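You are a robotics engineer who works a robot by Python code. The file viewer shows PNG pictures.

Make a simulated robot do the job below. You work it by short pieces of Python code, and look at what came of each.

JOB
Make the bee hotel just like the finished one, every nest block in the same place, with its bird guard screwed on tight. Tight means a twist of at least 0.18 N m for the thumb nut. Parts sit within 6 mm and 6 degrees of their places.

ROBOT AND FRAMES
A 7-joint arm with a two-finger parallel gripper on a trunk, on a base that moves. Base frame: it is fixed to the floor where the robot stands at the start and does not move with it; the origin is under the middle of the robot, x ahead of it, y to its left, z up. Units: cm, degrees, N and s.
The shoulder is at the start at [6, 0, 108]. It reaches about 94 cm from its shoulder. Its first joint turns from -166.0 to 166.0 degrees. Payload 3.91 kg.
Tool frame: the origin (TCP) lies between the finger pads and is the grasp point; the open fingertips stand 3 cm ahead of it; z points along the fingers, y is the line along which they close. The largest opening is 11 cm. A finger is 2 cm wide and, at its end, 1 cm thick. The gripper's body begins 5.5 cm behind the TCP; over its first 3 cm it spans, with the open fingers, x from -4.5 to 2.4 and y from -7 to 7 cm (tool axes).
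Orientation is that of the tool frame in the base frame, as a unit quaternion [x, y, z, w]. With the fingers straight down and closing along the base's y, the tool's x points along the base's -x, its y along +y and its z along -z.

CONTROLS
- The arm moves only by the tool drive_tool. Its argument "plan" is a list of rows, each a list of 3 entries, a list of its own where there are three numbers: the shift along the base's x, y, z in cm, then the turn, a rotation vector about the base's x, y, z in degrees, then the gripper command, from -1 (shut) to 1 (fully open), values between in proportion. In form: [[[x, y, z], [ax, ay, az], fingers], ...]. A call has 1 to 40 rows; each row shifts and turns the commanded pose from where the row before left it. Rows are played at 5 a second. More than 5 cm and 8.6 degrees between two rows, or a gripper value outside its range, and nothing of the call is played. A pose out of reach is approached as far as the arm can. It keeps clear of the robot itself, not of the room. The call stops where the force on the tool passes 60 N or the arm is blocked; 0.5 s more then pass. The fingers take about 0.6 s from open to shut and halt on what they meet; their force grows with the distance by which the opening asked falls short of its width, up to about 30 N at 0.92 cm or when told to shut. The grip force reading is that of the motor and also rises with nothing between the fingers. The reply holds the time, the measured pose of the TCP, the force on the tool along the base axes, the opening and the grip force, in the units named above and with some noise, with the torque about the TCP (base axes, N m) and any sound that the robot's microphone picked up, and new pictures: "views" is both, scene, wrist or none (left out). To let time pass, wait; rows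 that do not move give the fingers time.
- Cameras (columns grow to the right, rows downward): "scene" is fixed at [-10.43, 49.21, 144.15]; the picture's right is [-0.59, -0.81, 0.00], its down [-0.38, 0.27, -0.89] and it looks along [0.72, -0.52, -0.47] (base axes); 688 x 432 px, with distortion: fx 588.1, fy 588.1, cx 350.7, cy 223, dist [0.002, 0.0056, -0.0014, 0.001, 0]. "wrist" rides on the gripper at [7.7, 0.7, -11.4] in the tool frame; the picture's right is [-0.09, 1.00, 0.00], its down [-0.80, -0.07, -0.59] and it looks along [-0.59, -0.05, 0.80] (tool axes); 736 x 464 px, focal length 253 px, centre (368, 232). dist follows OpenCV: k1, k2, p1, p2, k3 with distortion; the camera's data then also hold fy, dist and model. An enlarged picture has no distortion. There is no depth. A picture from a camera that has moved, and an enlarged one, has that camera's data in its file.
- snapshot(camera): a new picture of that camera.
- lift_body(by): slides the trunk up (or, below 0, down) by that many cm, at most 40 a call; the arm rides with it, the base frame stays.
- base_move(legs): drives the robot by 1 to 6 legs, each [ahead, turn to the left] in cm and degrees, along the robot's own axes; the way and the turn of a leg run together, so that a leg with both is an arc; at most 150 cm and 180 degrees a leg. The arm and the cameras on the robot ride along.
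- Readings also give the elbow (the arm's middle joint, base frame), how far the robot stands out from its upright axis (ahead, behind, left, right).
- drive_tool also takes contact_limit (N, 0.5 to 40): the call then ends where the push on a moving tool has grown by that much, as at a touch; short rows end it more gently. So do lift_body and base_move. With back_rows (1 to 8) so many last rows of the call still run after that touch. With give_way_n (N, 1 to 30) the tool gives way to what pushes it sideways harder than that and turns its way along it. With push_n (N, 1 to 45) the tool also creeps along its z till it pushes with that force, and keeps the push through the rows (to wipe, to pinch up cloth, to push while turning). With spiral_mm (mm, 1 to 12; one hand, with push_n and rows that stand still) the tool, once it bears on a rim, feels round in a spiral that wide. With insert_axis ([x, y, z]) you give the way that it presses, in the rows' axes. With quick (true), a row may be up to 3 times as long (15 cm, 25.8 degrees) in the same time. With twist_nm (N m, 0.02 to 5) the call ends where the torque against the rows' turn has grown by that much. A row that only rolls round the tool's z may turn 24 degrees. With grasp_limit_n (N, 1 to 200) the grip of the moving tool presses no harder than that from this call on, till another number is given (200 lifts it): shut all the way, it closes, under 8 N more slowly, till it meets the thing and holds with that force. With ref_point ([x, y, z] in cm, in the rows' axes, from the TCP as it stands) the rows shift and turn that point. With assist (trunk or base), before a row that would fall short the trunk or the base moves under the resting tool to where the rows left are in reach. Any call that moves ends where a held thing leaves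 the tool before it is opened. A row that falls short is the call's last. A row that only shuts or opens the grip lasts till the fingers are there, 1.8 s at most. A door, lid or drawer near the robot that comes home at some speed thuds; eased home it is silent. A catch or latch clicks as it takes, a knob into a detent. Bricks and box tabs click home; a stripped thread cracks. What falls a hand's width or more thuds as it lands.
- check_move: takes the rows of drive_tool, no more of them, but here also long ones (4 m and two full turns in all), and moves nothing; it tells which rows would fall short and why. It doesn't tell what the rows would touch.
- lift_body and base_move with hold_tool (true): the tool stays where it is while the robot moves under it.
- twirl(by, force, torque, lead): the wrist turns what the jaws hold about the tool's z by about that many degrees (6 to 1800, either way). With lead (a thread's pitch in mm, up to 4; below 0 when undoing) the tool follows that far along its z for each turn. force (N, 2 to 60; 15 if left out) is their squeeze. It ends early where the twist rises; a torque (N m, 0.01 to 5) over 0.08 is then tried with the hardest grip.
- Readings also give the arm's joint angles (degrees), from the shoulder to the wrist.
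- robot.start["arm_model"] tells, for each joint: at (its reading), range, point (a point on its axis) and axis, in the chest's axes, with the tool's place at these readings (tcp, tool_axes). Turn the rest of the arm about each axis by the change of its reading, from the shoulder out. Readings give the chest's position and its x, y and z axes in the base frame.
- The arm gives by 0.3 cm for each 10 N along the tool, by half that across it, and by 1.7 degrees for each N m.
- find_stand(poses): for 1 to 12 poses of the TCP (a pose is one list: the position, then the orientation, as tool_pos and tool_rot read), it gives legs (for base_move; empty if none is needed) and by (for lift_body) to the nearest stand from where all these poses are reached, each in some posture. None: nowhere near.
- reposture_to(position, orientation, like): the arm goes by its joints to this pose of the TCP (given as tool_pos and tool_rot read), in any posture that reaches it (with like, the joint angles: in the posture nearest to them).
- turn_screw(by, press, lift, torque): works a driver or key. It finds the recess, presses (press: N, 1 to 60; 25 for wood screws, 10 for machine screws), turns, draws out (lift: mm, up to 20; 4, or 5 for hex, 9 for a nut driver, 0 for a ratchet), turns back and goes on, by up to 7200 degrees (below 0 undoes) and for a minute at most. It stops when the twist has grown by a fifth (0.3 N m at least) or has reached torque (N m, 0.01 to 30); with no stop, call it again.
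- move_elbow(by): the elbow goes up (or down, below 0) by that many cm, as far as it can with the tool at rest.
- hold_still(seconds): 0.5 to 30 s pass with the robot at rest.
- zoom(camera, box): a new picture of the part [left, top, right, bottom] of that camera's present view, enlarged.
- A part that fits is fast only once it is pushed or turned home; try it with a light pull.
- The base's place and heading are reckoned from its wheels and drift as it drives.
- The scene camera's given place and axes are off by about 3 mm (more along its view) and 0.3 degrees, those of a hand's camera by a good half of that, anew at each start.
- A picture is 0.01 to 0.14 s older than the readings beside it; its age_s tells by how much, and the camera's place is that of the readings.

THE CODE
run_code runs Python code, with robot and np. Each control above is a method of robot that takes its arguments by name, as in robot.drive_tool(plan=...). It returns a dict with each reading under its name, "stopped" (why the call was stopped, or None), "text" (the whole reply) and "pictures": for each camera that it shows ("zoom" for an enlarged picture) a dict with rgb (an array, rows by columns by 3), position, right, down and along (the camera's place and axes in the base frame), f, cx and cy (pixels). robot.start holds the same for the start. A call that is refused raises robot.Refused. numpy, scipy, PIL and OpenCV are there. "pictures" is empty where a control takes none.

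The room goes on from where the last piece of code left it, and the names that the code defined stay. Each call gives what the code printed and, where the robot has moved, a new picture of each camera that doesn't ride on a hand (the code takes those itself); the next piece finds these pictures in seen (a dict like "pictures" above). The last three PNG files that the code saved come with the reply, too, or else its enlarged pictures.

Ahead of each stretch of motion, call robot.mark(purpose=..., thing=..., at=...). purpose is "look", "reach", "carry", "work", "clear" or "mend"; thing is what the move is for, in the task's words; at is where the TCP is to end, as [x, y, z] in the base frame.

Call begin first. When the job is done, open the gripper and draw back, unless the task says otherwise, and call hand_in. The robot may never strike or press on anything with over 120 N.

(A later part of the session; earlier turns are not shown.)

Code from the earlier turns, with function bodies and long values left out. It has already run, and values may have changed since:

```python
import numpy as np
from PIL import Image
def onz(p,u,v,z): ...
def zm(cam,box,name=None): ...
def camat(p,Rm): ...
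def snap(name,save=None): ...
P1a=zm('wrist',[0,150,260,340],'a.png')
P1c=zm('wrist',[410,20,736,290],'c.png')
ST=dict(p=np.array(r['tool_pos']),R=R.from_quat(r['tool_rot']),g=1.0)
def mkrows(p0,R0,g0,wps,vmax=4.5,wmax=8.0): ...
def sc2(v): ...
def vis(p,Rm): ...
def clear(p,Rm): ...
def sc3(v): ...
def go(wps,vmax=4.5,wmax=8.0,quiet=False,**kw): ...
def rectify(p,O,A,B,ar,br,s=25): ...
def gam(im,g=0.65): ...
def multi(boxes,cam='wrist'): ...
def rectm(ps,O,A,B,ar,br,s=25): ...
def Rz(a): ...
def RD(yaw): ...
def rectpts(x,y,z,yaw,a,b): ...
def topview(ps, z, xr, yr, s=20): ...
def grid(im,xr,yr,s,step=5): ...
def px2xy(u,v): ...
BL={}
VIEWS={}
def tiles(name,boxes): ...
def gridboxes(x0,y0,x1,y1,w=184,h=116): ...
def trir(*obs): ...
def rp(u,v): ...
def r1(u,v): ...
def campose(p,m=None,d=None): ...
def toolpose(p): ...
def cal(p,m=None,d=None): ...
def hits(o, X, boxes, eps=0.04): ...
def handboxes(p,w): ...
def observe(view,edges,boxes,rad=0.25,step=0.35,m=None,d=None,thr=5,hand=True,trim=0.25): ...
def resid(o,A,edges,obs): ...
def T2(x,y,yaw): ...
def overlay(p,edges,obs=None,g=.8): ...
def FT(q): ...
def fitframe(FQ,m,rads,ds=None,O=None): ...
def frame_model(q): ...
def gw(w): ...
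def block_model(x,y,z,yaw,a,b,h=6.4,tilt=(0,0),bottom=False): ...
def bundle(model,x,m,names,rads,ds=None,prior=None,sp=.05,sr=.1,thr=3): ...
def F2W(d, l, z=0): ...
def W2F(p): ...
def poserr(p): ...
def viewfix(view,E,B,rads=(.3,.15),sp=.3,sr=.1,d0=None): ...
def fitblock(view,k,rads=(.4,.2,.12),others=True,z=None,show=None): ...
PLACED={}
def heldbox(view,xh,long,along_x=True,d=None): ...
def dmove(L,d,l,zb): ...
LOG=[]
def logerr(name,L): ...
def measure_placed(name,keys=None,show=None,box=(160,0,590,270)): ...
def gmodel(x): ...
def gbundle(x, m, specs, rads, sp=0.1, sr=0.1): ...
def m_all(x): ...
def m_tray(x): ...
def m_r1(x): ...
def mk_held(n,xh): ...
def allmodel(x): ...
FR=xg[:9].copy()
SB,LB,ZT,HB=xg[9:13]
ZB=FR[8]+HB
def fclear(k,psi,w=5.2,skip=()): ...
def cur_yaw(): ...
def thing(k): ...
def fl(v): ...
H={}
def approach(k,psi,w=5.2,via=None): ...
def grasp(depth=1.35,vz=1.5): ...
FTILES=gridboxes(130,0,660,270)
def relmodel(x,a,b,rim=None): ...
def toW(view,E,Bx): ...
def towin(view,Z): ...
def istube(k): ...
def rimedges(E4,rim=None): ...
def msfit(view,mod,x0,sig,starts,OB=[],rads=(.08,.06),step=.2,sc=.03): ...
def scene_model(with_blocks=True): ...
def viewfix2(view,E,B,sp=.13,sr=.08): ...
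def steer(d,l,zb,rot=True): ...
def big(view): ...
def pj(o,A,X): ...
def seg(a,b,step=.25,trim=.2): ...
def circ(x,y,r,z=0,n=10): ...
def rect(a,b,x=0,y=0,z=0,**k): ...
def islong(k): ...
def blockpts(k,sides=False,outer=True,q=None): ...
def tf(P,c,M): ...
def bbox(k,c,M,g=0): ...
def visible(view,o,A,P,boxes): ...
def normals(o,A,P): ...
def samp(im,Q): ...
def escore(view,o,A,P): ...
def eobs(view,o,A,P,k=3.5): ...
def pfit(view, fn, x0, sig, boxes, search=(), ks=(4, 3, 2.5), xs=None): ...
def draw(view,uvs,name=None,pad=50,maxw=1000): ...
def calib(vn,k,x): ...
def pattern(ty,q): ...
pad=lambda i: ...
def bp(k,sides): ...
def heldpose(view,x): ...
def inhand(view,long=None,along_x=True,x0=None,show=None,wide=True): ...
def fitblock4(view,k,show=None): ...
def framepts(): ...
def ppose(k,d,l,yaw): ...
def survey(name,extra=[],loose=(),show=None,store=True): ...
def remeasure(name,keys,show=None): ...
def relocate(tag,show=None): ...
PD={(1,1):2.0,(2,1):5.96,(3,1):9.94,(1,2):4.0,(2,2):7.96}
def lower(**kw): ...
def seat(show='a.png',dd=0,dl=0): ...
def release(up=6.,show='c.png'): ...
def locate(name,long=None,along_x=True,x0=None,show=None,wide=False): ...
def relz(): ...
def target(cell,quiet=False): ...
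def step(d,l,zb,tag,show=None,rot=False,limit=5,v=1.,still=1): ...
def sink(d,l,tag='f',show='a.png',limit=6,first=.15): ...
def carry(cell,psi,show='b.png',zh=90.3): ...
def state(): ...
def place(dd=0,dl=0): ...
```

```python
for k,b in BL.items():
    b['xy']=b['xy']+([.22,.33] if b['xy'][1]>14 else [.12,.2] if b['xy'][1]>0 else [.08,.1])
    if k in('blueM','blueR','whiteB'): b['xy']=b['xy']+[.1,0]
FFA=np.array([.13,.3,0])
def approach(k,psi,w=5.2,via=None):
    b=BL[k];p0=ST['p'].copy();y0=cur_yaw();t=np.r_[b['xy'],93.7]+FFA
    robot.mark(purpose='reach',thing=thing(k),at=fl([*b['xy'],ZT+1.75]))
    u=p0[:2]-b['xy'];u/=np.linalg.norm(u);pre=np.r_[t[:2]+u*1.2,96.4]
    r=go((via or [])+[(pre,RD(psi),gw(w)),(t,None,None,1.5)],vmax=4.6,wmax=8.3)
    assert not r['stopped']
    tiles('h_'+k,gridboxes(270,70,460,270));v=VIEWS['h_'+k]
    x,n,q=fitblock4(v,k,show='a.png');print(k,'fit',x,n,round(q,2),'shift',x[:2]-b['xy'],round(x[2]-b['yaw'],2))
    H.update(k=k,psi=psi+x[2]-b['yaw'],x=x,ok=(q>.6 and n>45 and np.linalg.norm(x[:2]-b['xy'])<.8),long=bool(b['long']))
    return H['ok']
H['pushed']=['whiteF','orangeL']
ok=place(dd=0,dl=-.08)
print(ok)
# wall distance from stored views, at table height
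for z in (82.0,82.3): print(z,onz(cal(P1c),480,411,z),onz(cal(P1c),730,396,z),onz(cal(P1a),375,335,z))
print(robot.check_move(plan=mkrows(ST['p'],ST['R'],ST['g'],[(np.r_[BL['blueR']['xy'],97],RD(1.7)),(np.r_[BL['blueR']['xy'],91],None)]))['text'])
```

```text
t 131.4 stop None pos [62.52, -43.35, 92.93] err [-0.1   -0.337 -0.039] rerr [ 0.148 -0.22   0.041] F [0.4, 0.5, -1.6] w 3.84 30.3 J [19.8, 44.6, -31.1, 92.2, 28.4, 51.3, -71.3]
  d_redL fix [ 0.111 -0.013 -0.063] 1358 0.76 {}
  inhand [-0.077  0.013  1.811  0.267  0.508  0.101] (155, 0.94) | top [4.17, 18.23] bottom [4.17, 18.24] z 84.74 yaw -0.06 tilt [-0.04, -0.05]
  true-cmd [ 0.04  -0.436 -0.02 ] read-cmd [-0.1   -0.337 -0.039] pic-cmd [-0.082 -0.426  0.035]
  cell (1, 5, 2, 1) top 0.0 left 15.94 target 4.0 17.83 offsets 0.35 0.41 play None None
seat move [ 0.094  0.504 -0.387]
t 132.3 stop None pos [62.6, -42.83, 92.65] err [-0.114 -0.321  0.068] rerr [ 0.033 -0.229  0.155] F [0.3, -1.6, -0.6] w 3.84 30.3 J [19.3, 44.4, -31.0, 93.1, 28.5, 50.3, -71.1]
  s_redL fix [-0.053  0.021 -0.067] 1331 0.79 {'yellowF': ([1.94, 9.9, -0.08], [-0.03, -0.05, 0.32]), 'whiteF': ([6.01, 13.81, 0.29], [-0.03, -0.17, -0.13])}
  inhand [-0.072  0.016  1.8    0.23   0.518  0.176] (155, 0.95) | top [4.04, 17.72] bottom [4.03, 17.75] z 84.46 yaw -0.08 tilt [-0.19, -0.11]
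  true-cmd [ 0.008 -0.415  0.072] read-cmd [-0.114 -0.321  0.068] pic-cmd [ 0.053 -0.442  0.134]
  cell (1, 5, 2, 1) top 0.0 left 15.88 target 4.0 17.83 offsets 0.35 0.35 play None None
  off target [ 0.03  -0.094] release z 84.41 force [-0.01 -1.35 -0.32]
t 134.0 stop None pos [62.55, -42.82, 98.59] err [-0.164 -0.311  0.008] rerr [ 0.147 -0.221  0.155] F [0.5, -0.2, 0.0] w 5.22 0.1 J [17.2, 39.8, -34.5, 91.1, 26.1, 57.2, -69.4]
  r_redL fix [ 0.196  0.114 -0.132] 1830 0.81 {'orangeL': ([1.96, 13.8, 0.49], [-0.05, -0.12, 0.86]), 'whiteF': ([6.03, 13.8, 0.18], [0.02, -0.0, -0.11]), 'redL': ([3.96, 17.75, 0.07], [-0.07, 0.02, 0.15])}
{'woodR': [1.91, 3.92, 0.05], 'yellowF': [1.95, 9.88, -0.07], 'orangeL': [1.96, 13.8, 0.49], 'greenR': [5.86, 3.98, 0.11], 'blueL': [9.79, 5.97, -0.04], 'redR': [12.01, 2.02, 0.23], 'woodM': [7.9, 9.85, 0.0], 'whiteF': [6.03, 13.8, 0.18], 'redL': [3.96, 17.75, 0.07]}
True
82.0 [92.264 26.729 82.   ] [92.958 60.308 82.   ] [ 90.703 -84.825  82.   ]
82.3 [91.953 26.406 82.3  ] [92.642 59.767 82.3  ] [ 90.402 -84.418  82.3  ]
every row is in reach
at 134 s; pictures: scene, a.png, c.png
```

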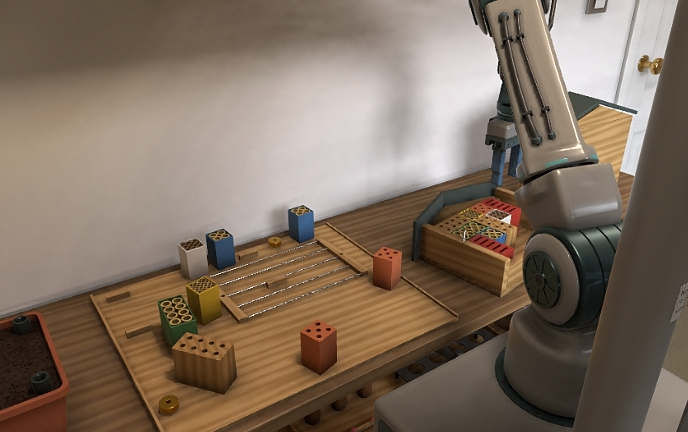

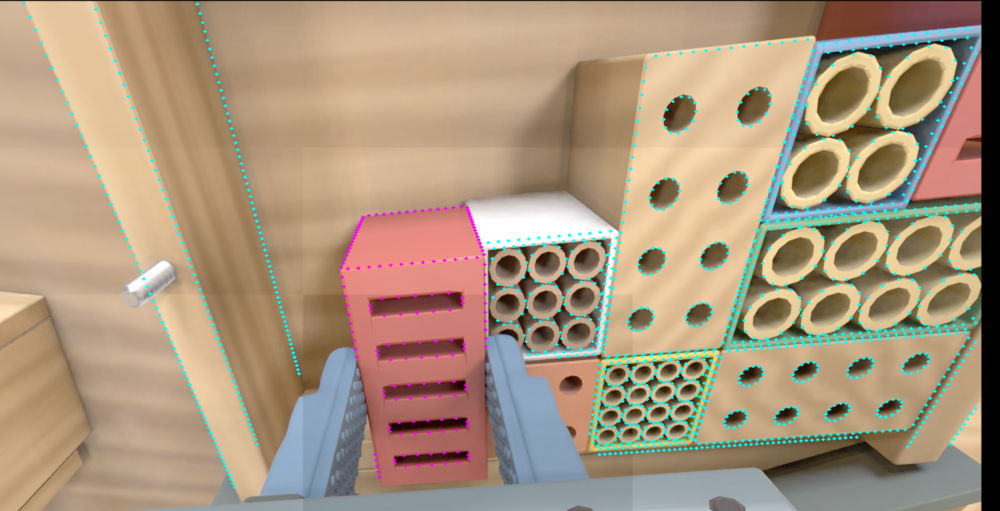

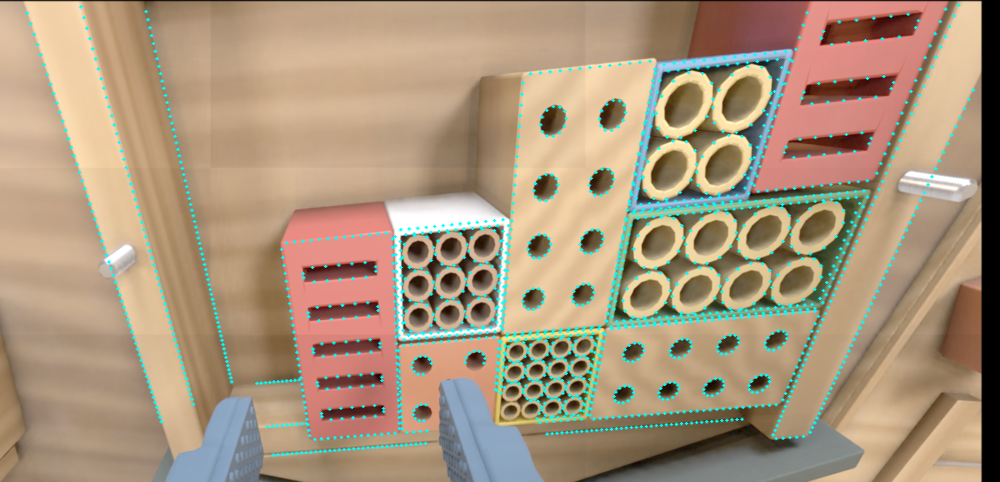

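```python
def approach(k,psi,w=5.2,via=None,xo=0.):
    b=BL[k];p0=ST['p'].copy();y0=cur_yaw();H['xo']=xo;t=np.r_[b['xy'],93.7]+FFA+RD(psi).apply([xo,0,0])
    robot.mark(purpose='reach',thing=thing(k),at=fl([*(t-FFA)[:2],ZT+1.75]))
    u=p0[:2]-b['xy'];u/=np.linalg.norm(u);pre=np.r_[t[:2]+u*1.2,96.4]
    r=go((via or [])+[(pre,RD(psi),gw(w)),(t,None,None,1.5)],vmax=4.6,wmax=8.3)
    assert not r['stopped']
    tiles('h_'+k,gridboxes(270,70,460,270));v=VIEWS['h_'+k]
    x,n,q=fitblock4(v,k,show='a.png');print(k,'fit',x,n,round(q,2),'shift',x[:2]-b['xy'],round(x[2]-b['yaw'],2))
    H.update(k=k,psi=psi+x[2]-b['yaw'],x=x,ok=(q>.6 and n>45 and np.linalg.norm(x[:2]-b['xy'])<.8),long=bool(b['long']))
    return H['ok']
def grasp(depth=1.35,vz=1.5):
    k=H['k'];x=H['x'];v=VIEWS['h_'+k];t,Rm=toolpose(v['ps'][0])
    mv=np.r_[x[:2],x[3]+3-depth]+RD(H['psi']).apply([H['xo'],0,0])-t;xv=Rm.apply([-1,0,0]);dy=(H['psi']-np.degrees(np.arctan2(xv[1],xv[0]))+180)%360-180
    p0=ST['p'].copy();R1=Rz(dy)*ST['R']
    r=go([(p0+mv*[1,1,.35],R1,None,vz),(p0+mv,None,None,vz),(p0+mv,None),(p0+mv,None,-1.),(p0+mv,None)])
    assert not r['stopped']
    tiles('g_'+k,gridboxes(270,70,460,270));xh,n=inhand(VIEWS['g_'+k],x0=[-H['xo'],0,3-depth,0,0,0]);print('in hand',xh,n,'depth',round(3-xh[2],2))
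    H['xh']=xh
    return 3.7<r['grip_width']<4.0 and 3-xh[2]>1.1
ok=approach('blueR',1.7,xo=.55)
_=zm('scene',[200,20,420,260],'b.png')
```

```text
t 136.6 stop None pos [85.01, -7.71, 93.76] err [-0.018 -0.446  0.06 ] rerr [ 0.002 -0.115  0.362] F [-0.4, -0.5, -0.6] w 5.22 0.1 J [-16.1, 55.1, -31.1, 69.1, 28.4, 62.9, -19.5]
blueR fit [85.741 -7.455  2.577 89.431] 198 0.89 shift [0.293 0.093] 0.92
at 137 s; pictures: scene, a.png, b.png
```

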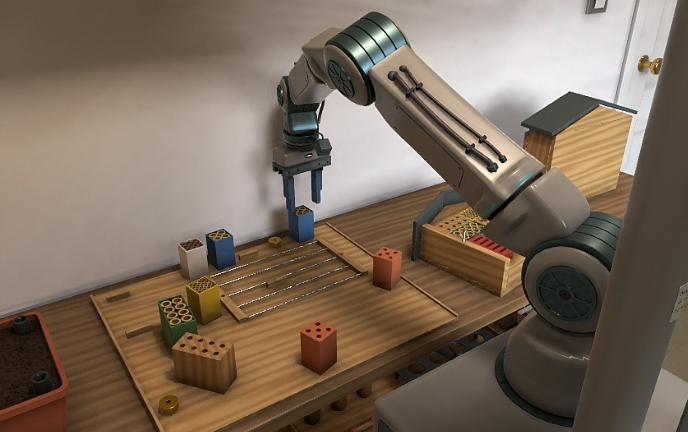

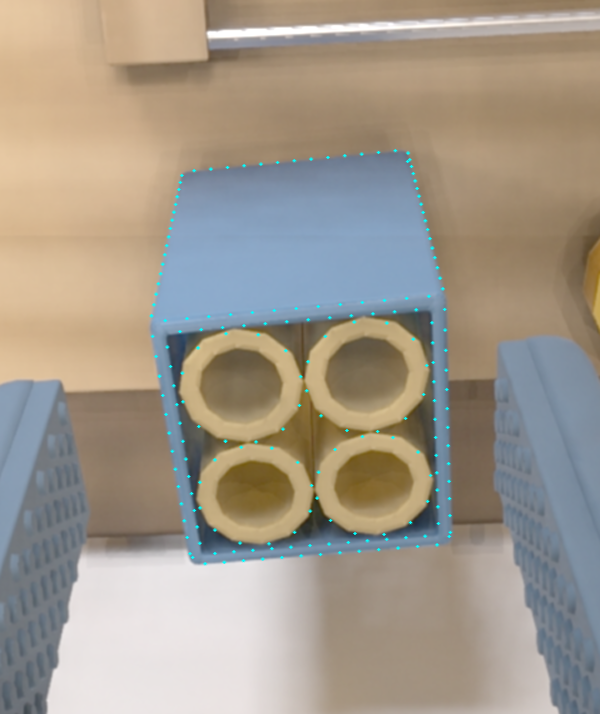

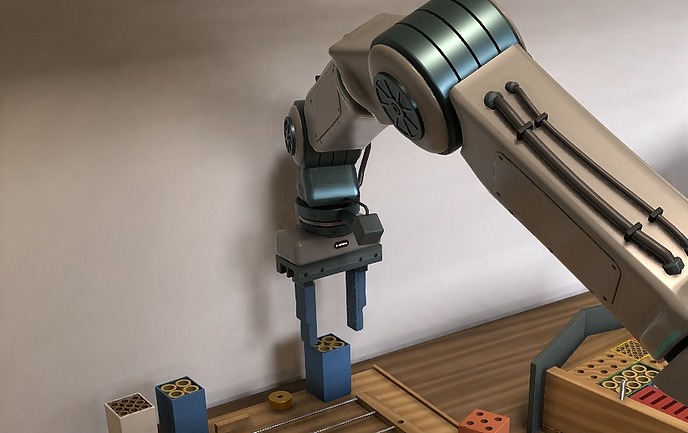

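```python
PD[(1,1)]=2.02
if grasp(1.3):
    carry((1,6,1,1),-90,zh=90.3)
```

```text
t 138.2 stop None pos [85.26, -7.35, 91.13] err [-0.054 -0.354  0.125] rerr [-0.112 -0.117  0.099] F [0.0, 0.0, 0.6] w 3.8 29.8 J [-16.3, 57.9, -31.3, 68.7, 30.2, 61.0, -20.6]
in hand [-0.474  0.018  1.762  0.026 -0.171 -0.055] (149, 0.94) depth 1.24
  cell (1, 6, 1, 1) top 0.0 left 19.71 target 2.02 21.91 offsets 0.35 0 play None 0.26
t 142.1 stop None pos [64.97, -46.35, 98.54] err [-0.06  -0.457  0.074] rerr [-0.149 -0.174  0.006] F [0.4, -0.5, 0.7] w 3.8 30.1 J [12.1, 51.1, -50.6, 80.8, 40.8, 67.0, 12.6]
  c_blueR fix [ 0.112 -0.042 -0.031] 829 0.79 {'orangeL': ([2.01, 13.84, 0.43], [0.04, 0.03, -0.07]), 'whiteF': ([6.07, 13.84, 0.19], [0.04, 0.04, 0.01]), 'redL': ([4.05, 17.77, 0.28], [0.08, 0.02, 0.2])}
  inhand [-0.463  0.018  1.737  0.087 -0.197  0.006] (150, 0.83) | top [2.45, 22.04] bottom [2.45, 22.1] z 90.41 yaw 0.06 tilt [-0.53, -0.05]
  true-cmd [-0.1   -0.57   0.067] read-cmd [-0.06  -0.457  0.074] pic-cmd [-0.213 -0.511  0.086]
  cell (1, 6, 1, 1) top 0.0 left 19.74 target 2.02 21.93 offsets 0.35 0 play None 0.24
at 142 s; pictures: scene, b.png
```

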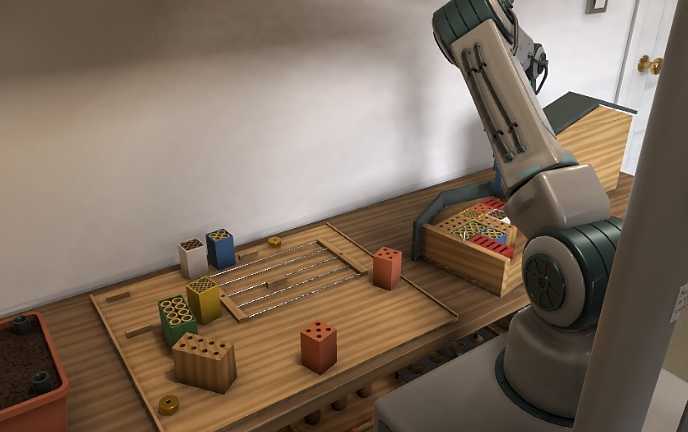

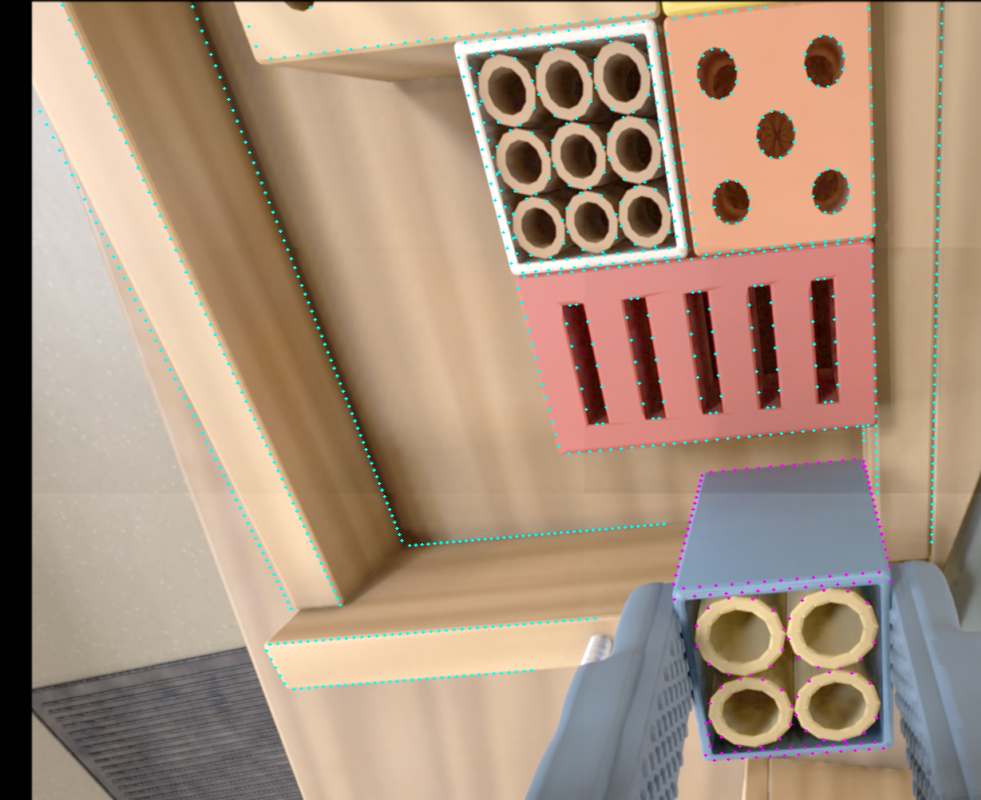

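```python
def sinkslot(dd=.25,show='a.png',zoff=.3):
    # last column: centre in the slot first, then straight down
    T=H['T'];L=H['L'];p0=ST['p'].copy();mv=F2W(T['d']+T['od']-.1,T['l'],relz()+zoff)-L['bot'];print('sink',mv)
    r=go([(p0+np.r_[mv[:2],-.3],None,None,1),(p0+mv,None,None,1.),(p0+mv,None)],contact_limit=6)
    relocate('d',show);return not r['stopped']
if sinkslot():
    m=seat(None)
    if abs(m[0])<.13 and np.hypot(*H['F'][:2])<2.5: release();state()
```

```text
sink [ 0.157  0.2   -6.96 ]
t 145.5 stop None pos [65.04, -46.24, 91.46] err [-0.146 -0.547 -0.046] rerr [-0.149 -0.174  0.006] F [-0.4, -0.3, -0.1] w 3.8 30.4 J [12.9, 56.5, -47.7, 83.1, 45.1, 60.4, 10.1]
  d_blueR fix [ 0.034 -0.099 -0.194] 616 0.75 {}
  inhand [-0.474  0.018  1.755  0.08  -0.627  0.039] (150, 0.63) | top [2.24, 21.96] bottom [2.26, 22.07] z 83.27 yaw -0.04 tilt [-0.97, -0.03]
  true-cmd [-0.062 -0.643 -0.093] read-cmd [-0.146 -0.547 -0.046] pic-cmd [-0.102 -0.523  0.087]
  cell (1, 6, 1, 1) top 0.0 left 19.77 target 2.02 21.94 offsets 0.35 0 play None 0.22
seat move [ 0.218  0.101 -0.172]
t 146.2 stop None pos [65.33, -46.03, 91.33] err [-0.074 -0.438 -0.004] rerr [-0.162 -0.012  0.006] F [0.2, 0.4, -0.3] w 3.8 30.2 J [12.8, 56.8, -47.7, 82.8, 45.1, 60.4, 10.5]
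  s_blueR fix [ 0.164 -0.044 -0.17 ] 631 0.72 {}
  inhand [-0.464  0.019  1.74   0.052 -0.43   0.004] (150, 0.63) | top [2.0, 21.88] bottom [2.02, 21.96] z 83.18 yaw -0.1 tilt [-0.77, 0.04]
  true-cmd [-0.045 -0.638 -0.019] read-cmd [-0.074 -0.438 -0.004] pic-cmd [-0.215 -0.585  0.145]
  cell (1, 6, 1, 1) top 0.0 left 19.78 target 2.02 21.95 offsets 0.35 0 play None 0.22
  off target [-0.013 -0.029] release z 83.15 force [-0.38 -0.13 -0.33]
t 148.1 stop None pos [65.1, -45.98, 97.37] err [-0.304 -0.388  0.036] rerr [-0.162 -0.012  0.006] F [-0.5, 0.3, -0.4] w 5.21 0.1 J [11.9, 51.9, -50.0, 81.1, 41.2, 66.0, 12.8]
  r_blueR fix [ 0.113 -0.119 -0.187] 1069 0.81 {'woodM': ([7.9, 9.93, 0.11], [0.0, 0.04, -0.02]), 'whiteF': ([6.09, 13.88, 0.12], [0.05, 0.01, 0.02]), 'blueR': ([2.03, 21.94, -0.11], [0.02, 0.02, -0.01])}
{'woodR': [1.91, 3.92, 0.05], 'yellowF': [1.95, 9.88, -0.07], 'orangeL': [2.03, 13.89, -0.04], 'greenR': [5.86, 3.98, 0.11], 'blueL': [9.79, 5.97, -0.04], 'redR': [12.01, 2.02, 0.23], 'woodM': [7.9, 9.93, 0.11], 'whiteF': [6.09, 13.88, 0.12], 'redL': [4.07, 17.82, 0.27], 'blueR': [2.03, 21.94, -0.11]}
at 148 s; pictures: scene, a.png, c.png
```

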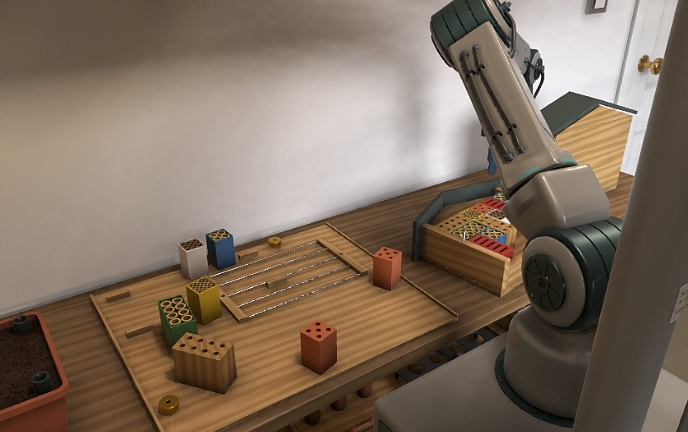

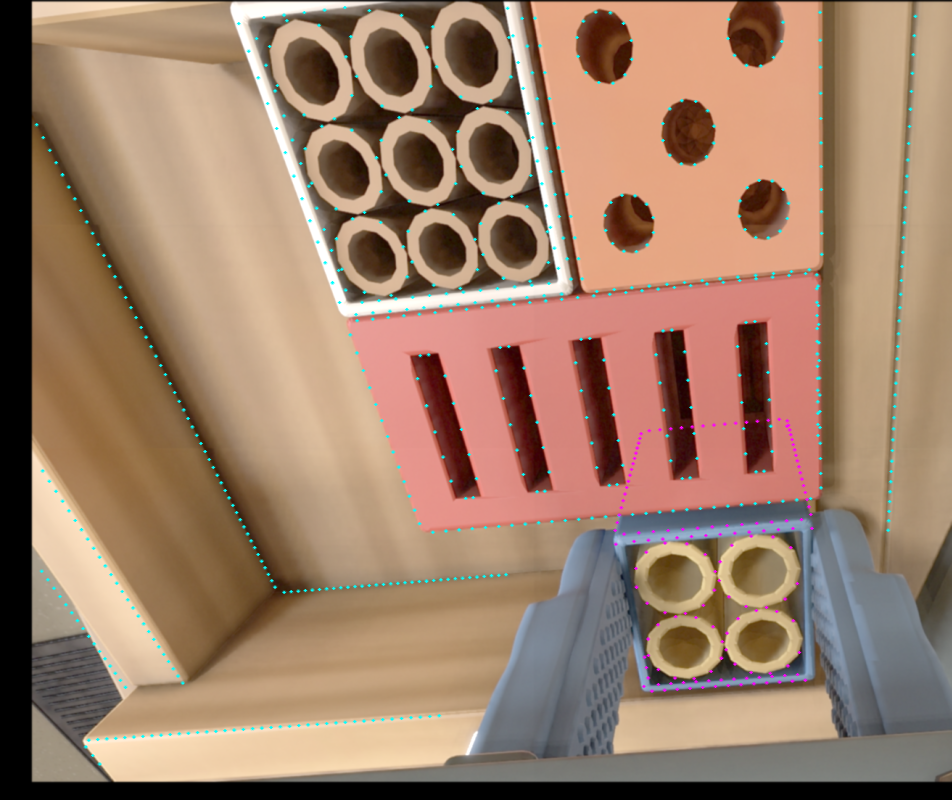

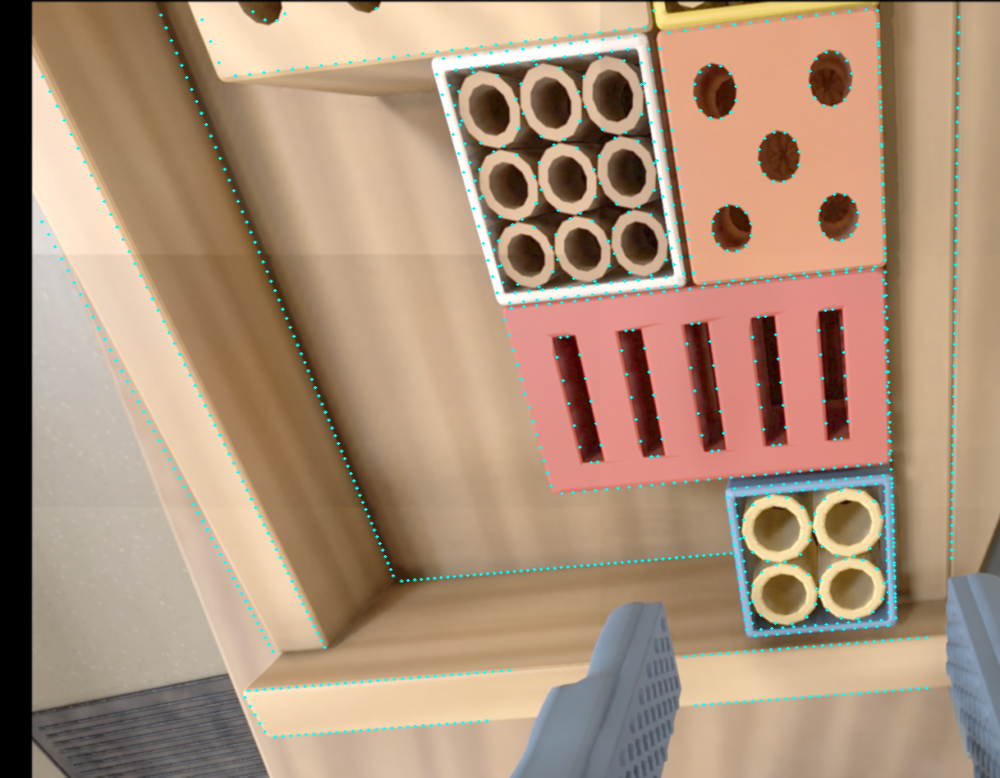

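```python
if approach('orangeR',-65.8) and grasp(1.35):
    carry((2,6,1,1),-90,zh=90.3)
```

```text
t 150.6 stop None pos [61.46, -10.91, 93.69] err [-0.116 -0.243 -0.01 ] rerr [-0.192  0.124 -0.118] F [-0.1, -0.5, 0.6] w 5.21 0.1 J [-36.6, 33.6, -51.6, 123.1, 40.1, 42.0, 23.1]
orangeR fit [ 61.354 -11.018  24.099  89.414] 163 0.88 shift [-0.091 -0.052] -0.08
t 152.4 stop None pos [61.49, -10.93, 90.98] err [ 0.032 -0.271  0.119] rerr [-0.034  0.158 -0.148] F [0.1, -0.2, 0.9] w 3.87 29.4 J [-33.1, 36.2, -47.3, 123.8, 44.0, 38.6, 19.8]
in hand [ 0.119  0.016  1.682 -0.019  0.239  0.103] (137, 0.88) depth 1.32
  cell (2, 6, 1, 1) top 3.98 left 19.79 target 5.96 21.95 offsets 0.35 0 play None 0.22
t 155.9 stop None pos [61.14, -47.56, 98.35] err [-0.091 -0.454 -0.035] rerr [-0.236 -0.099  0.168] F [0.3, 0.0, -1.1] w 3.87 29.9 J [13.0, 49.6, -52.2, 85.7, 41.5, 65.2, 7.2]
  c_orangeR fix [ 0.142 -0.226 -0.229] 795 0.82 {'orangeL': ([1.98, 13.89, 0.02], [-0.05, 0.0, 0.06]), 'redL': ([4.03, 17.82, 0.2], [-0.05, 0.0, -0.07])}
  inhand [0.135 0.013 1.652 0.024 0.194 0.003] (139, 0.83) | top [6.26, 22.17] bottom [6.26, 22.18] z 90.33 yaw 0.18 tilt [-0.08, -0.02]
  true-cmd [ 0.049 -0.641 -0.006] read-cmd [-0.091 -0.454 -0.035] pic-cmd [-0.102 -0.413  0.221]
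  cell (2, 6, 1, 1) top 3.95 left 19.79 target 5.96 21.95 offsets 0.35 0 play None 0.22
at 156 s; pictures: scene, a.png, b.png
```

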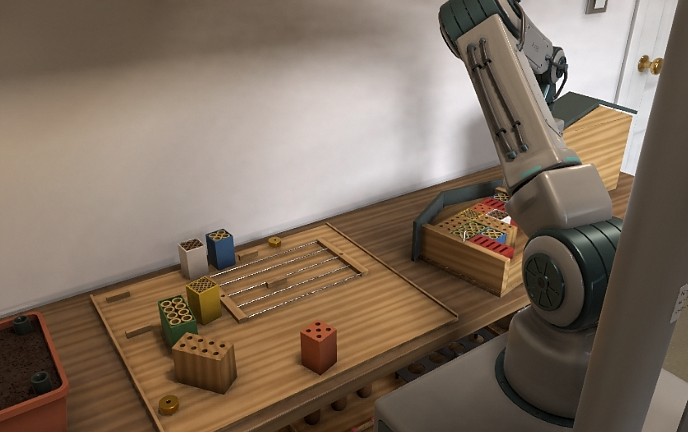

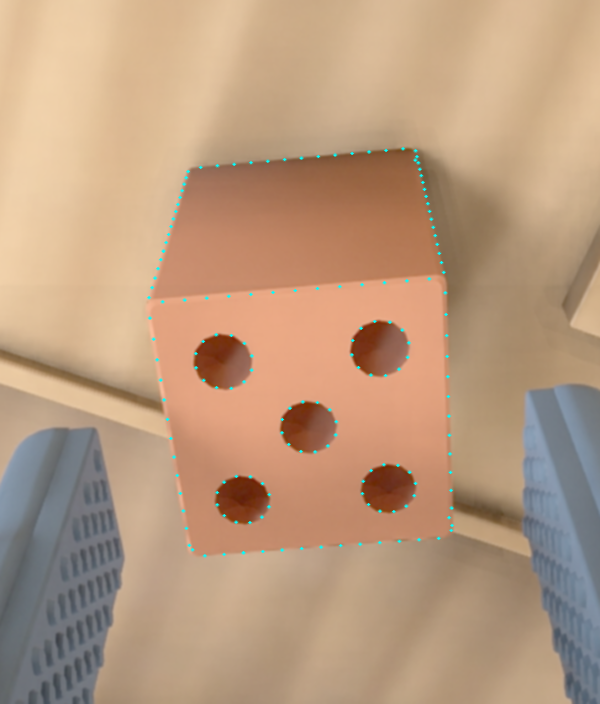

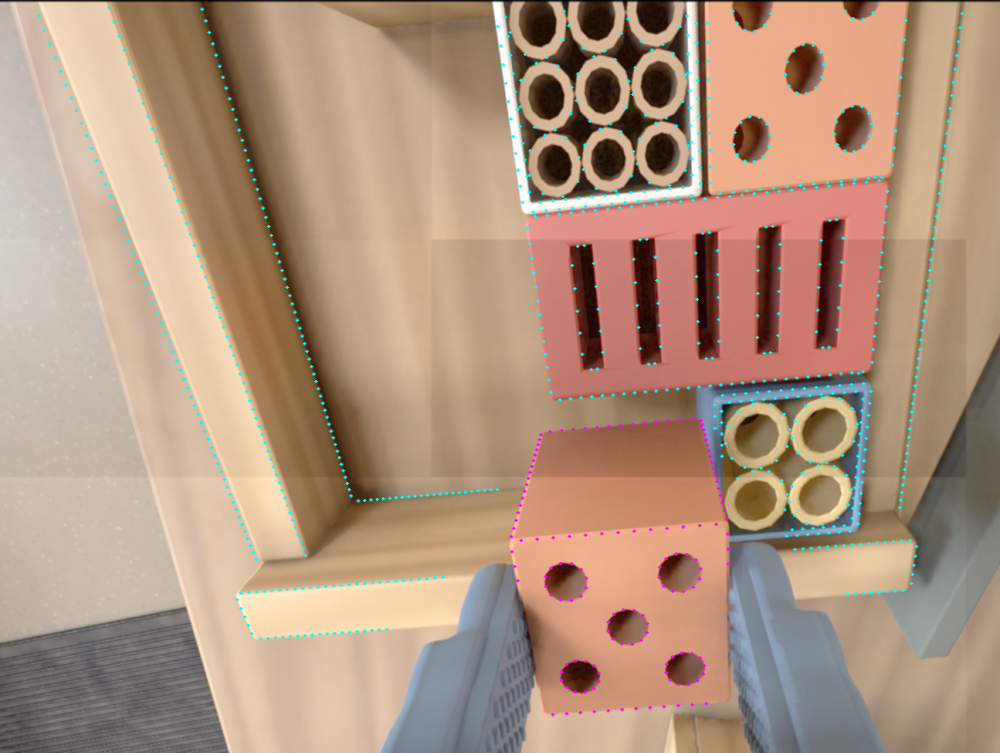

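```python
done=False
if sinkslot():
    m=seat(None)
    if abs(m[0])<.14 and np.hypot(*H['F'][:2])<1.9 and H['F'][2]<2: release();state();done=True
print('green finger room',fclear('greenL',BL['greenL']['yaw']))
```

```text
sink [ 0.013  0.229 -5.469]
t 158.6 stop None pos [61.19, -47.22, 92.92] err [-0.054 -0.343  0.003] rerr [-0.236 -0.099  0.168] F [0.9, 0.3, -1.6] w 3.87 29.4 J [14.2, 53.1, -48.7, 88.1, 44.3, 59.3, 5.5]
  d_orangeR fix [ 0.091 -0.116 -0.118] 740 0.65 {}
  inhand [0.145 0.015 1.634 0.055 0.387 0.011] (139, 0.67) | top [6.2, 21.77] bottom [6.19, 21.76] z 84.99 yaw 0.13 tilt [0.12, -0.05]
  true-cmd [ 0.036 -0.476  0.101] read-cmd [-0.054 -0.343  0.003] pic-cmd [-0.052 -0.365  0.222]
  cell (2, 6, 1, 1) top 3.93 left 19.77 target 5.96 21.95 offsets 0.35 0 play None 0.22
seat move [ 0.257 -0.147 -0.476]
t 159.5 stop None pos [61.25, -47.3, 92.61] err [-0.251 -0.276  0.169] rerr [-0.149 -0.174  0.168] F [-0.5, 1.2, 1.4] w 3.87 29.8 J [14.5, 53.5, -48.4, 87.7, 44.5, 59.2, 5.5]
  s_orangeR fix [ 0.061 -0.096 -0.09 ] 723 0.77 {}
  inhand [0.149 0.015 1.626 0.03  0.514 0.012] (139, 0.65) | top [6.06, 21.91] bottom [6.05, 21.87] z 84.58 yaw 0.19 tilt [0.33, -0.08]
  true-cmd [-0.068 -0.452  0.164] read-cmd [-0.251 -0.276  0.169] pic-cmd [-0.129 -0.36   0.256]
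  cell (2, 6, 1, 1) top 3.91 left 19.76 target 5.96 21.94 offsets 0.35 0 play None 0.23
  off target [ 0.094 -0.053] release z 84.56 force [-1.53  1.21  1.12]
green finger room 1.57
at 160 s; pictures: scene, a.png
```

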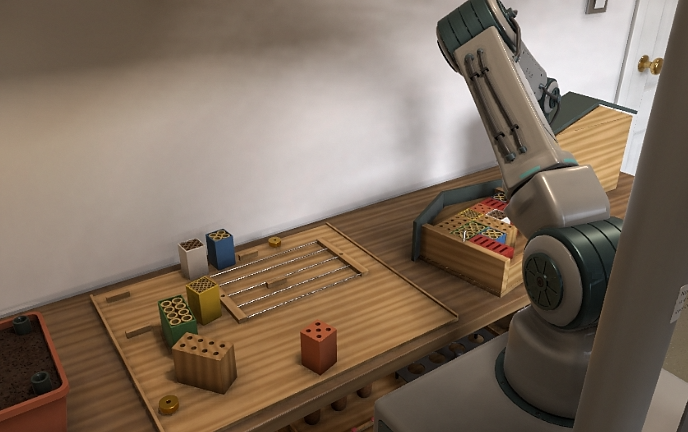

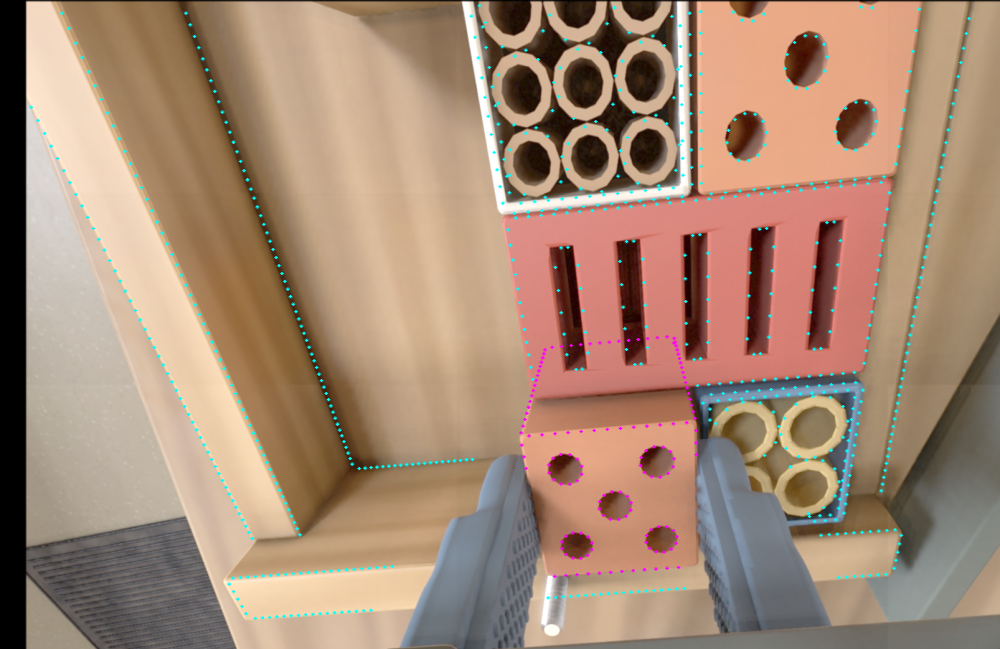

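```python
def relz():
    T=H['T'];depth=3-H['xh'][2];ob=0
    ax=0 if abs(H['ppsi'])==90 else 1
    for s in(-1,1):
        c=np.array([T['d'],T['l']]);c[ax]+=s*2.7;h=np.array([1.3,1.3]);h[ax]=.8
        if c[1]-h[1]<0 or c[1]+h[1]>FR[4]: ob=max(ob,FR[6])
        if c[0]-h[0]<0 or c[0]+h[0]>FR[3]: ob=max(ob,FR[7])
        for v in PLACED.values():
            if abs(v['d']-c[0])<h[0]+v['a']/2 and abs(v['l']-c[1])<h[1]+v['b']/2: ob=max(ob,ZB)
    return max(FR[8]+.1,ob+.3+depth-HB)
def release(up=6.,show='c.png',ease=0.):
    k=H['k'];T=H['T'];L=H['L'];p0=ST['p'].copy();robot.mark(purpose='clear',thing=thing(k),at=fl(p0+[0,0,up]))
    r=go(([(p0+[0,0,ease],None)] if ease else [])+[(p0+[0,0,ease],None,gw(4.25)),(p0+[0,0,ease],None),(p0+[0,0,up],None,gw(5.2),3.1)])
    m=W2F((L['top']+L['bot'])/2);PLACED[k]=dict(d=m[0],l=m[1],yaw=L['yaw'],a=T['a'],b=T['b'],cell=T['cell'])
    tiles('r_'+k,FTILES);remeasure('r_'+k,[k]+H.get('pushed',[]),show)
H['pushed']=['blueR']
release(ease=.18);state()
if approach('greenL',BL['greenL']['yaw']) and grasp(1.33):
    carry((3,4,1,2),-90)
```

```text
t 161.0 stop None pos [61.45, -47.29, 98.38] err [-0.051 -0.266 -0.061] rerr [-0.236 -0.099  0.168] F [0.7, -0.2, 0.6] w 5.18 0.1 J [13.3, 49.0, -50.9, 85.4, 40.4, 64.9, 8.4]
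  r_orangeR fix [ 0.151 -0.201 -0.106] 988 0.8 {'blueR': ([1.99, 21.95, -0.01], [0.03, 0.04, 0.11]), 'orangeR': ([5.99, 22.04, 0.28], [-0.07, 0.16, 0.09])}
{'woodR': [1.91, 3.92, 0.05], 'yellowF': [1.95, 9.88, -0.07], 'orangeL': [1.98, 13.89, -0.02], 'greenR': [5.86, 3.98, 0.11], 'blueL': [9.79, 5.97, -0.04], 'redR': [12.01, 2.02, 0.23], 'woodM': [7.9, 9.93, 0.11], 'whiteF': [6.06, 13.89, 0.04], 'redL': [4.03, 17.83, -0.01], 'blueR': [1.99, 21.95, -0.01], 'orangeR': [5.99, 22.04, 0.28]}
t 165.1 stop None pos [67.24, 26.71, 93.69] err [ 0.069 -0.487 -0.01 ] rerr [-0.126 -0.223 -0.059] F [0.6, -0.3, 0.1] w 5.18 0.1 J [-58.7, 46.2, -33.9, 89.4, 29.7, 53.5, 20.0]
greenL fit [67.023 26.901 -5.508 89.335] 309 0.89 shift [-0.018  0.004] 0.16
t 167.0 stop None pos [67.03, 27.02, 91.16] err [ 0.052 -0.314  0.036] rerr [-0.24  -0.218  0.159] F [0.1, -0.4, 0.5] w 3.84 29.6 J [-58.0, 48.0, -32.3, 90.1, 30.5, 50.8, 19.1]
in hand [-0.024  0.011  1.809 -0.081  0.311  0.318] (223, 0.86) depth 1.19
  cell (3, 4, 1, 2) top 8.01 left 11.89 target 9.94 15.87 offsets 0.37 0.32 play None None
t 172.1 stop None pos [56.39, -42.09, 98.49] err [-0.01  -0.368 -0.019] rerr [-0.299 -0.348  0.006] F [-0.9, -0.2, -0.8] w 3.84 29.2 J [5.6, 41.0, -54.5, 102.6, 39.5, 57.3, 4.5]
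  c_greenL fix [ 0.026 -0.005  0.081] 1292 0.84 {'woodM': ([7.94, 9.93, 0.08], [0.04, -0.0, -0.03])}
  inhand [ 0.06   0.079  1.878 -0.288  0.541 -0.192] (223, 0.56) | top [10.16, 16.1] bottom [10.1, 16.08] z 90.27 yaw 0.2 tilt [0.31, -0.46]
  true-cmd [ 0.035 -0.546  0.031] read-cmd [-0.01  -0.368 -0.019] pic-cmd [ 0.    -0.539 -0.052]
  cell (3, 4, 1, 2) top 8.01 left 11.89 target 9.94 15.87 offsets 0.37 0.32 play None None
at 172 s; pictures: scene, c.png, a.png, b.png
```

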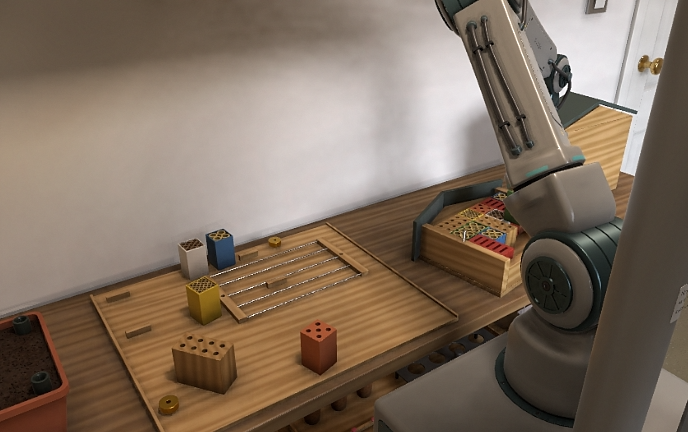

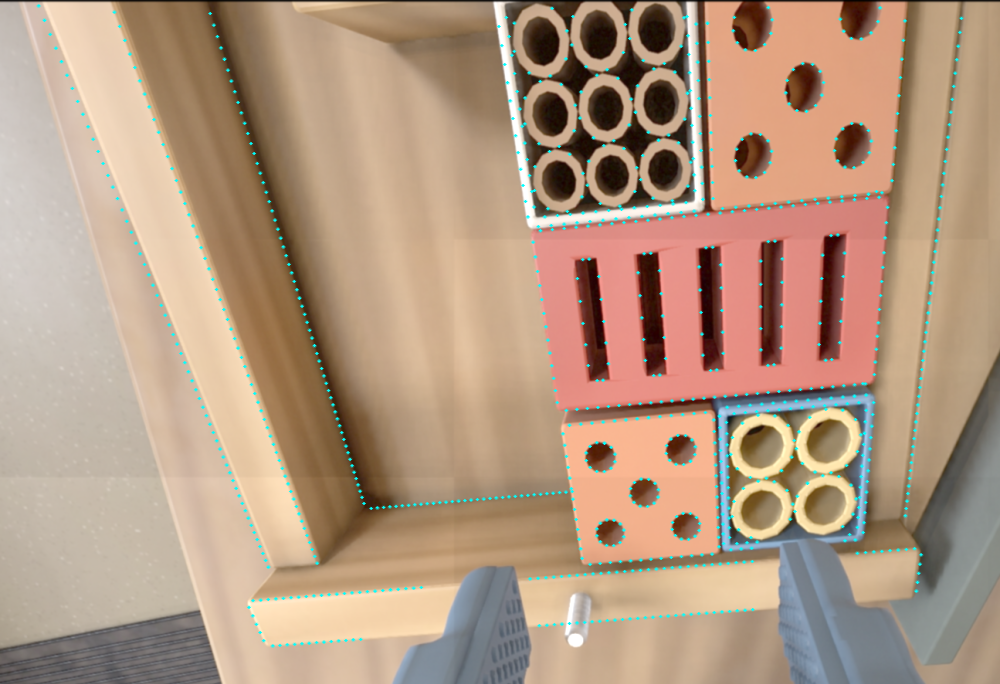

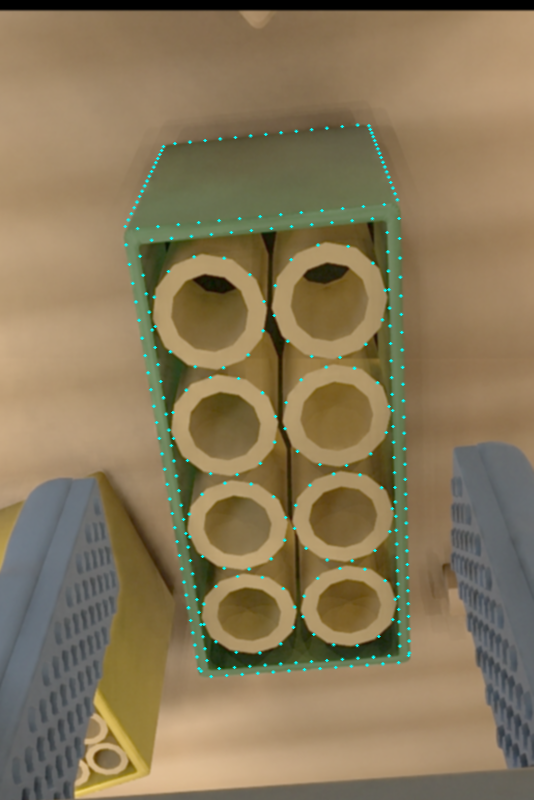

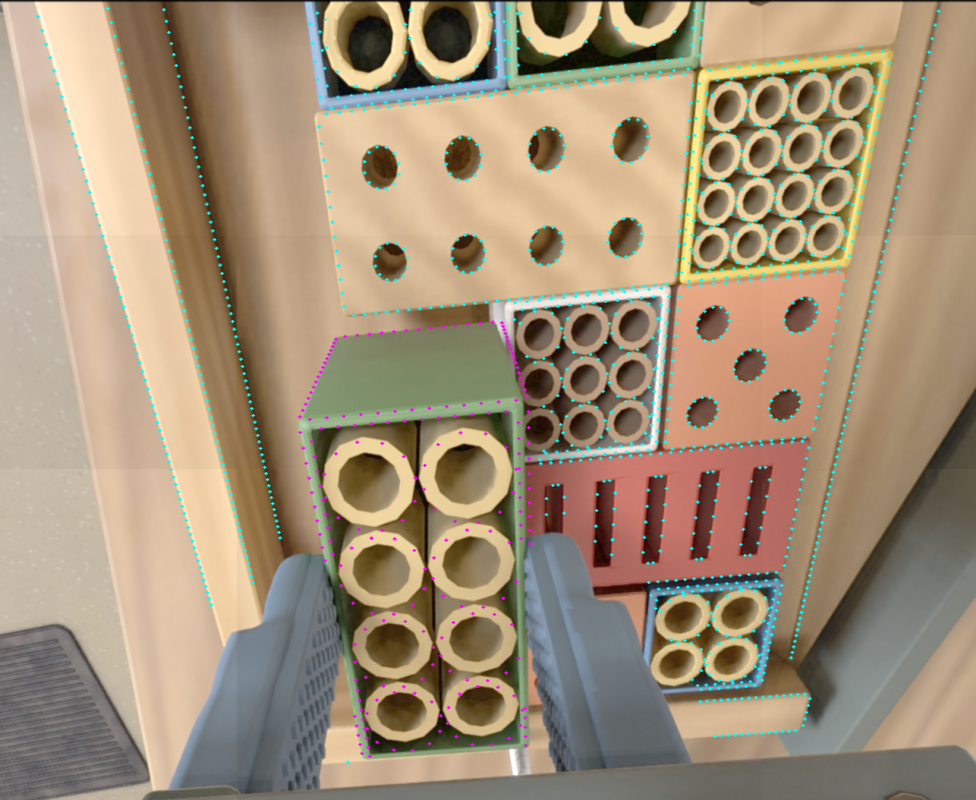

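```python
def inhand(view,long=None,along_x=True,x0=None,show=None,wide=True):
    k=H['k'];o,A=campose(view['ps'][0]);x0=np.array(x0,float);x0[1]=.018;P=bp(k,True)
    fn=lambda x:(o,A,tf(P,*heldpose(view,x)));B=[bbox(k,*heldpose(view,x0))];sig=[.3,.04,.2 if wide else .1,.4,.8,.8];res=[]
    for srch in([[(0,.42,.035),(2,.3,.075)],[(1,.03,.03),(5,1.5,.5)]],[[(0,.12,.03),(2,.12,.04),(4,2,1.)]],[]):
        res.append(pfit(view,fn,x0,sig,B,srch,ks=(5,4,3,2.5)))
    x,n,q,uv=max(res,key=lambda t:t[2]);H['uv']=uv
    if show: draw(view,[uv],show)
    return x,(n,q)
print(inhand(VIEWS['g_greenL'],x0=[0,0,1.8,0,0,0]))
H['L']=locate('c_greenL',x0=[-0.024,0.011,1.809,-0.081,0.311,0.318],wide=True);H['xh']=H['L']['xh']
a=np.clip(big(VIEWS['g_greenL'])[0][400:1040,1240:1660]*1.15,0,255).astype(np.uint8);b_=np.clip(big(VIEWS['c_greenL'])[0][400:1040,1240:1660]*1.15,0,255).astype(np.uint8)
Image.fromarray(np.hstack([a,b_,np.dstack([a[...,0],b_[...,0],b_[...,0]])])).save('a.png')
```

```text
(array([-0.026,  0.011,  1.812, -0.083,  0.316,  0.325]), (223, 0.84))
  c_greenL fix [ 0.025 -0.006  0.08 ] 1303 0.82 {}
  inhand [-0.014  0.011  2.327 -0.1    0.53  -0.07 ] (224, 0.76) | top [10.22, 16.18] bottom [10.19, 16.16] z 89.82 yaw 0.09 tilt [0.26, -0.28]
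at 172 s; pictures: a.png
```

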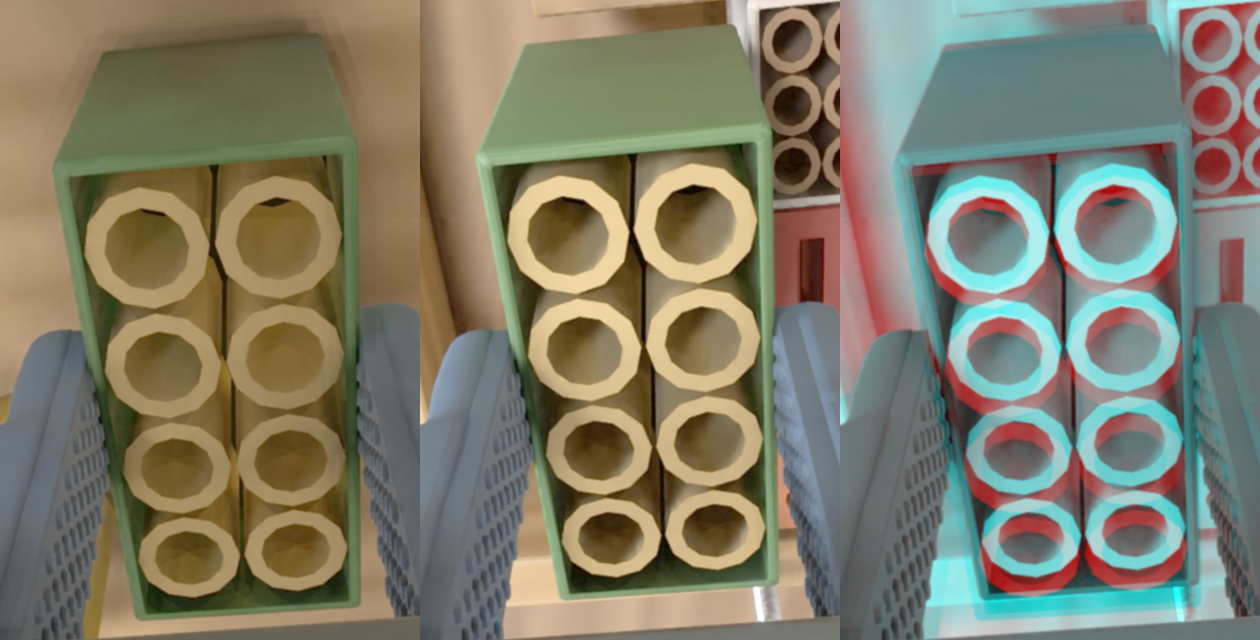

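```python
def relocate(tag,show=None):
    n=tag+'_'+H['k'];tiles(n,FTILES);H['L']=locate(n,x0=H['xh'],show=show,wide=True);H['xh']=H['L']['xh'];logerr(n,H['L']);H['T']=target(H['T']['cell']);return H['L']
H['pushed']=['whiteF']
mv,R1=steer(10.24,16.2,relz()+.3,rot=False);p0=ST['p'].copy();print(mv)
r=go([(p0+mv*[1,1,.2],None,None,1.8),(p0+mv,None,None,1.8),(p0+mv,None)])
if r['grip_width']>3.6 and not r['stopped']: relocate('d','a.png')
else: print(r['text'])
```

```text
[-0.03  -0.036 -5.5  ]
t 173.4 stop None pos [56.16, -42.24, 92.87] err [-0.21  -0.483 -0.139] rerr [-0.137 -0.335  0.006] F [-0.7, 0.5, -0.8] w 3.84 30.2 J [8.9, 45.1, -49.5, 104.6, 43.8, 51.2, 1.2]
  d_greenL fix [ 0.05  -0.027 -0.079] 1161 0.7 {}
  inhand [-0.014  0.011  2.317 -0.075  0.386 -0.095] (251, 0.73) | top [10.39, 16.22] bottom [10.36, 16.21] z 84.35 yaw 0.09 tilt [0.18, -0.26]
  true-cmd [-0.096 -0.581  0.054] read-cmd [-0.21  -0.483 -0.139] pic-cmd [-0.157 -0.542  0.124]
  cell (3, 4, 1, 2) top 8.01 left 11.87 target 9.94 15.87 offsets 0.37 0.3 play None None
at 173 s; pictures: scene, a.png
```

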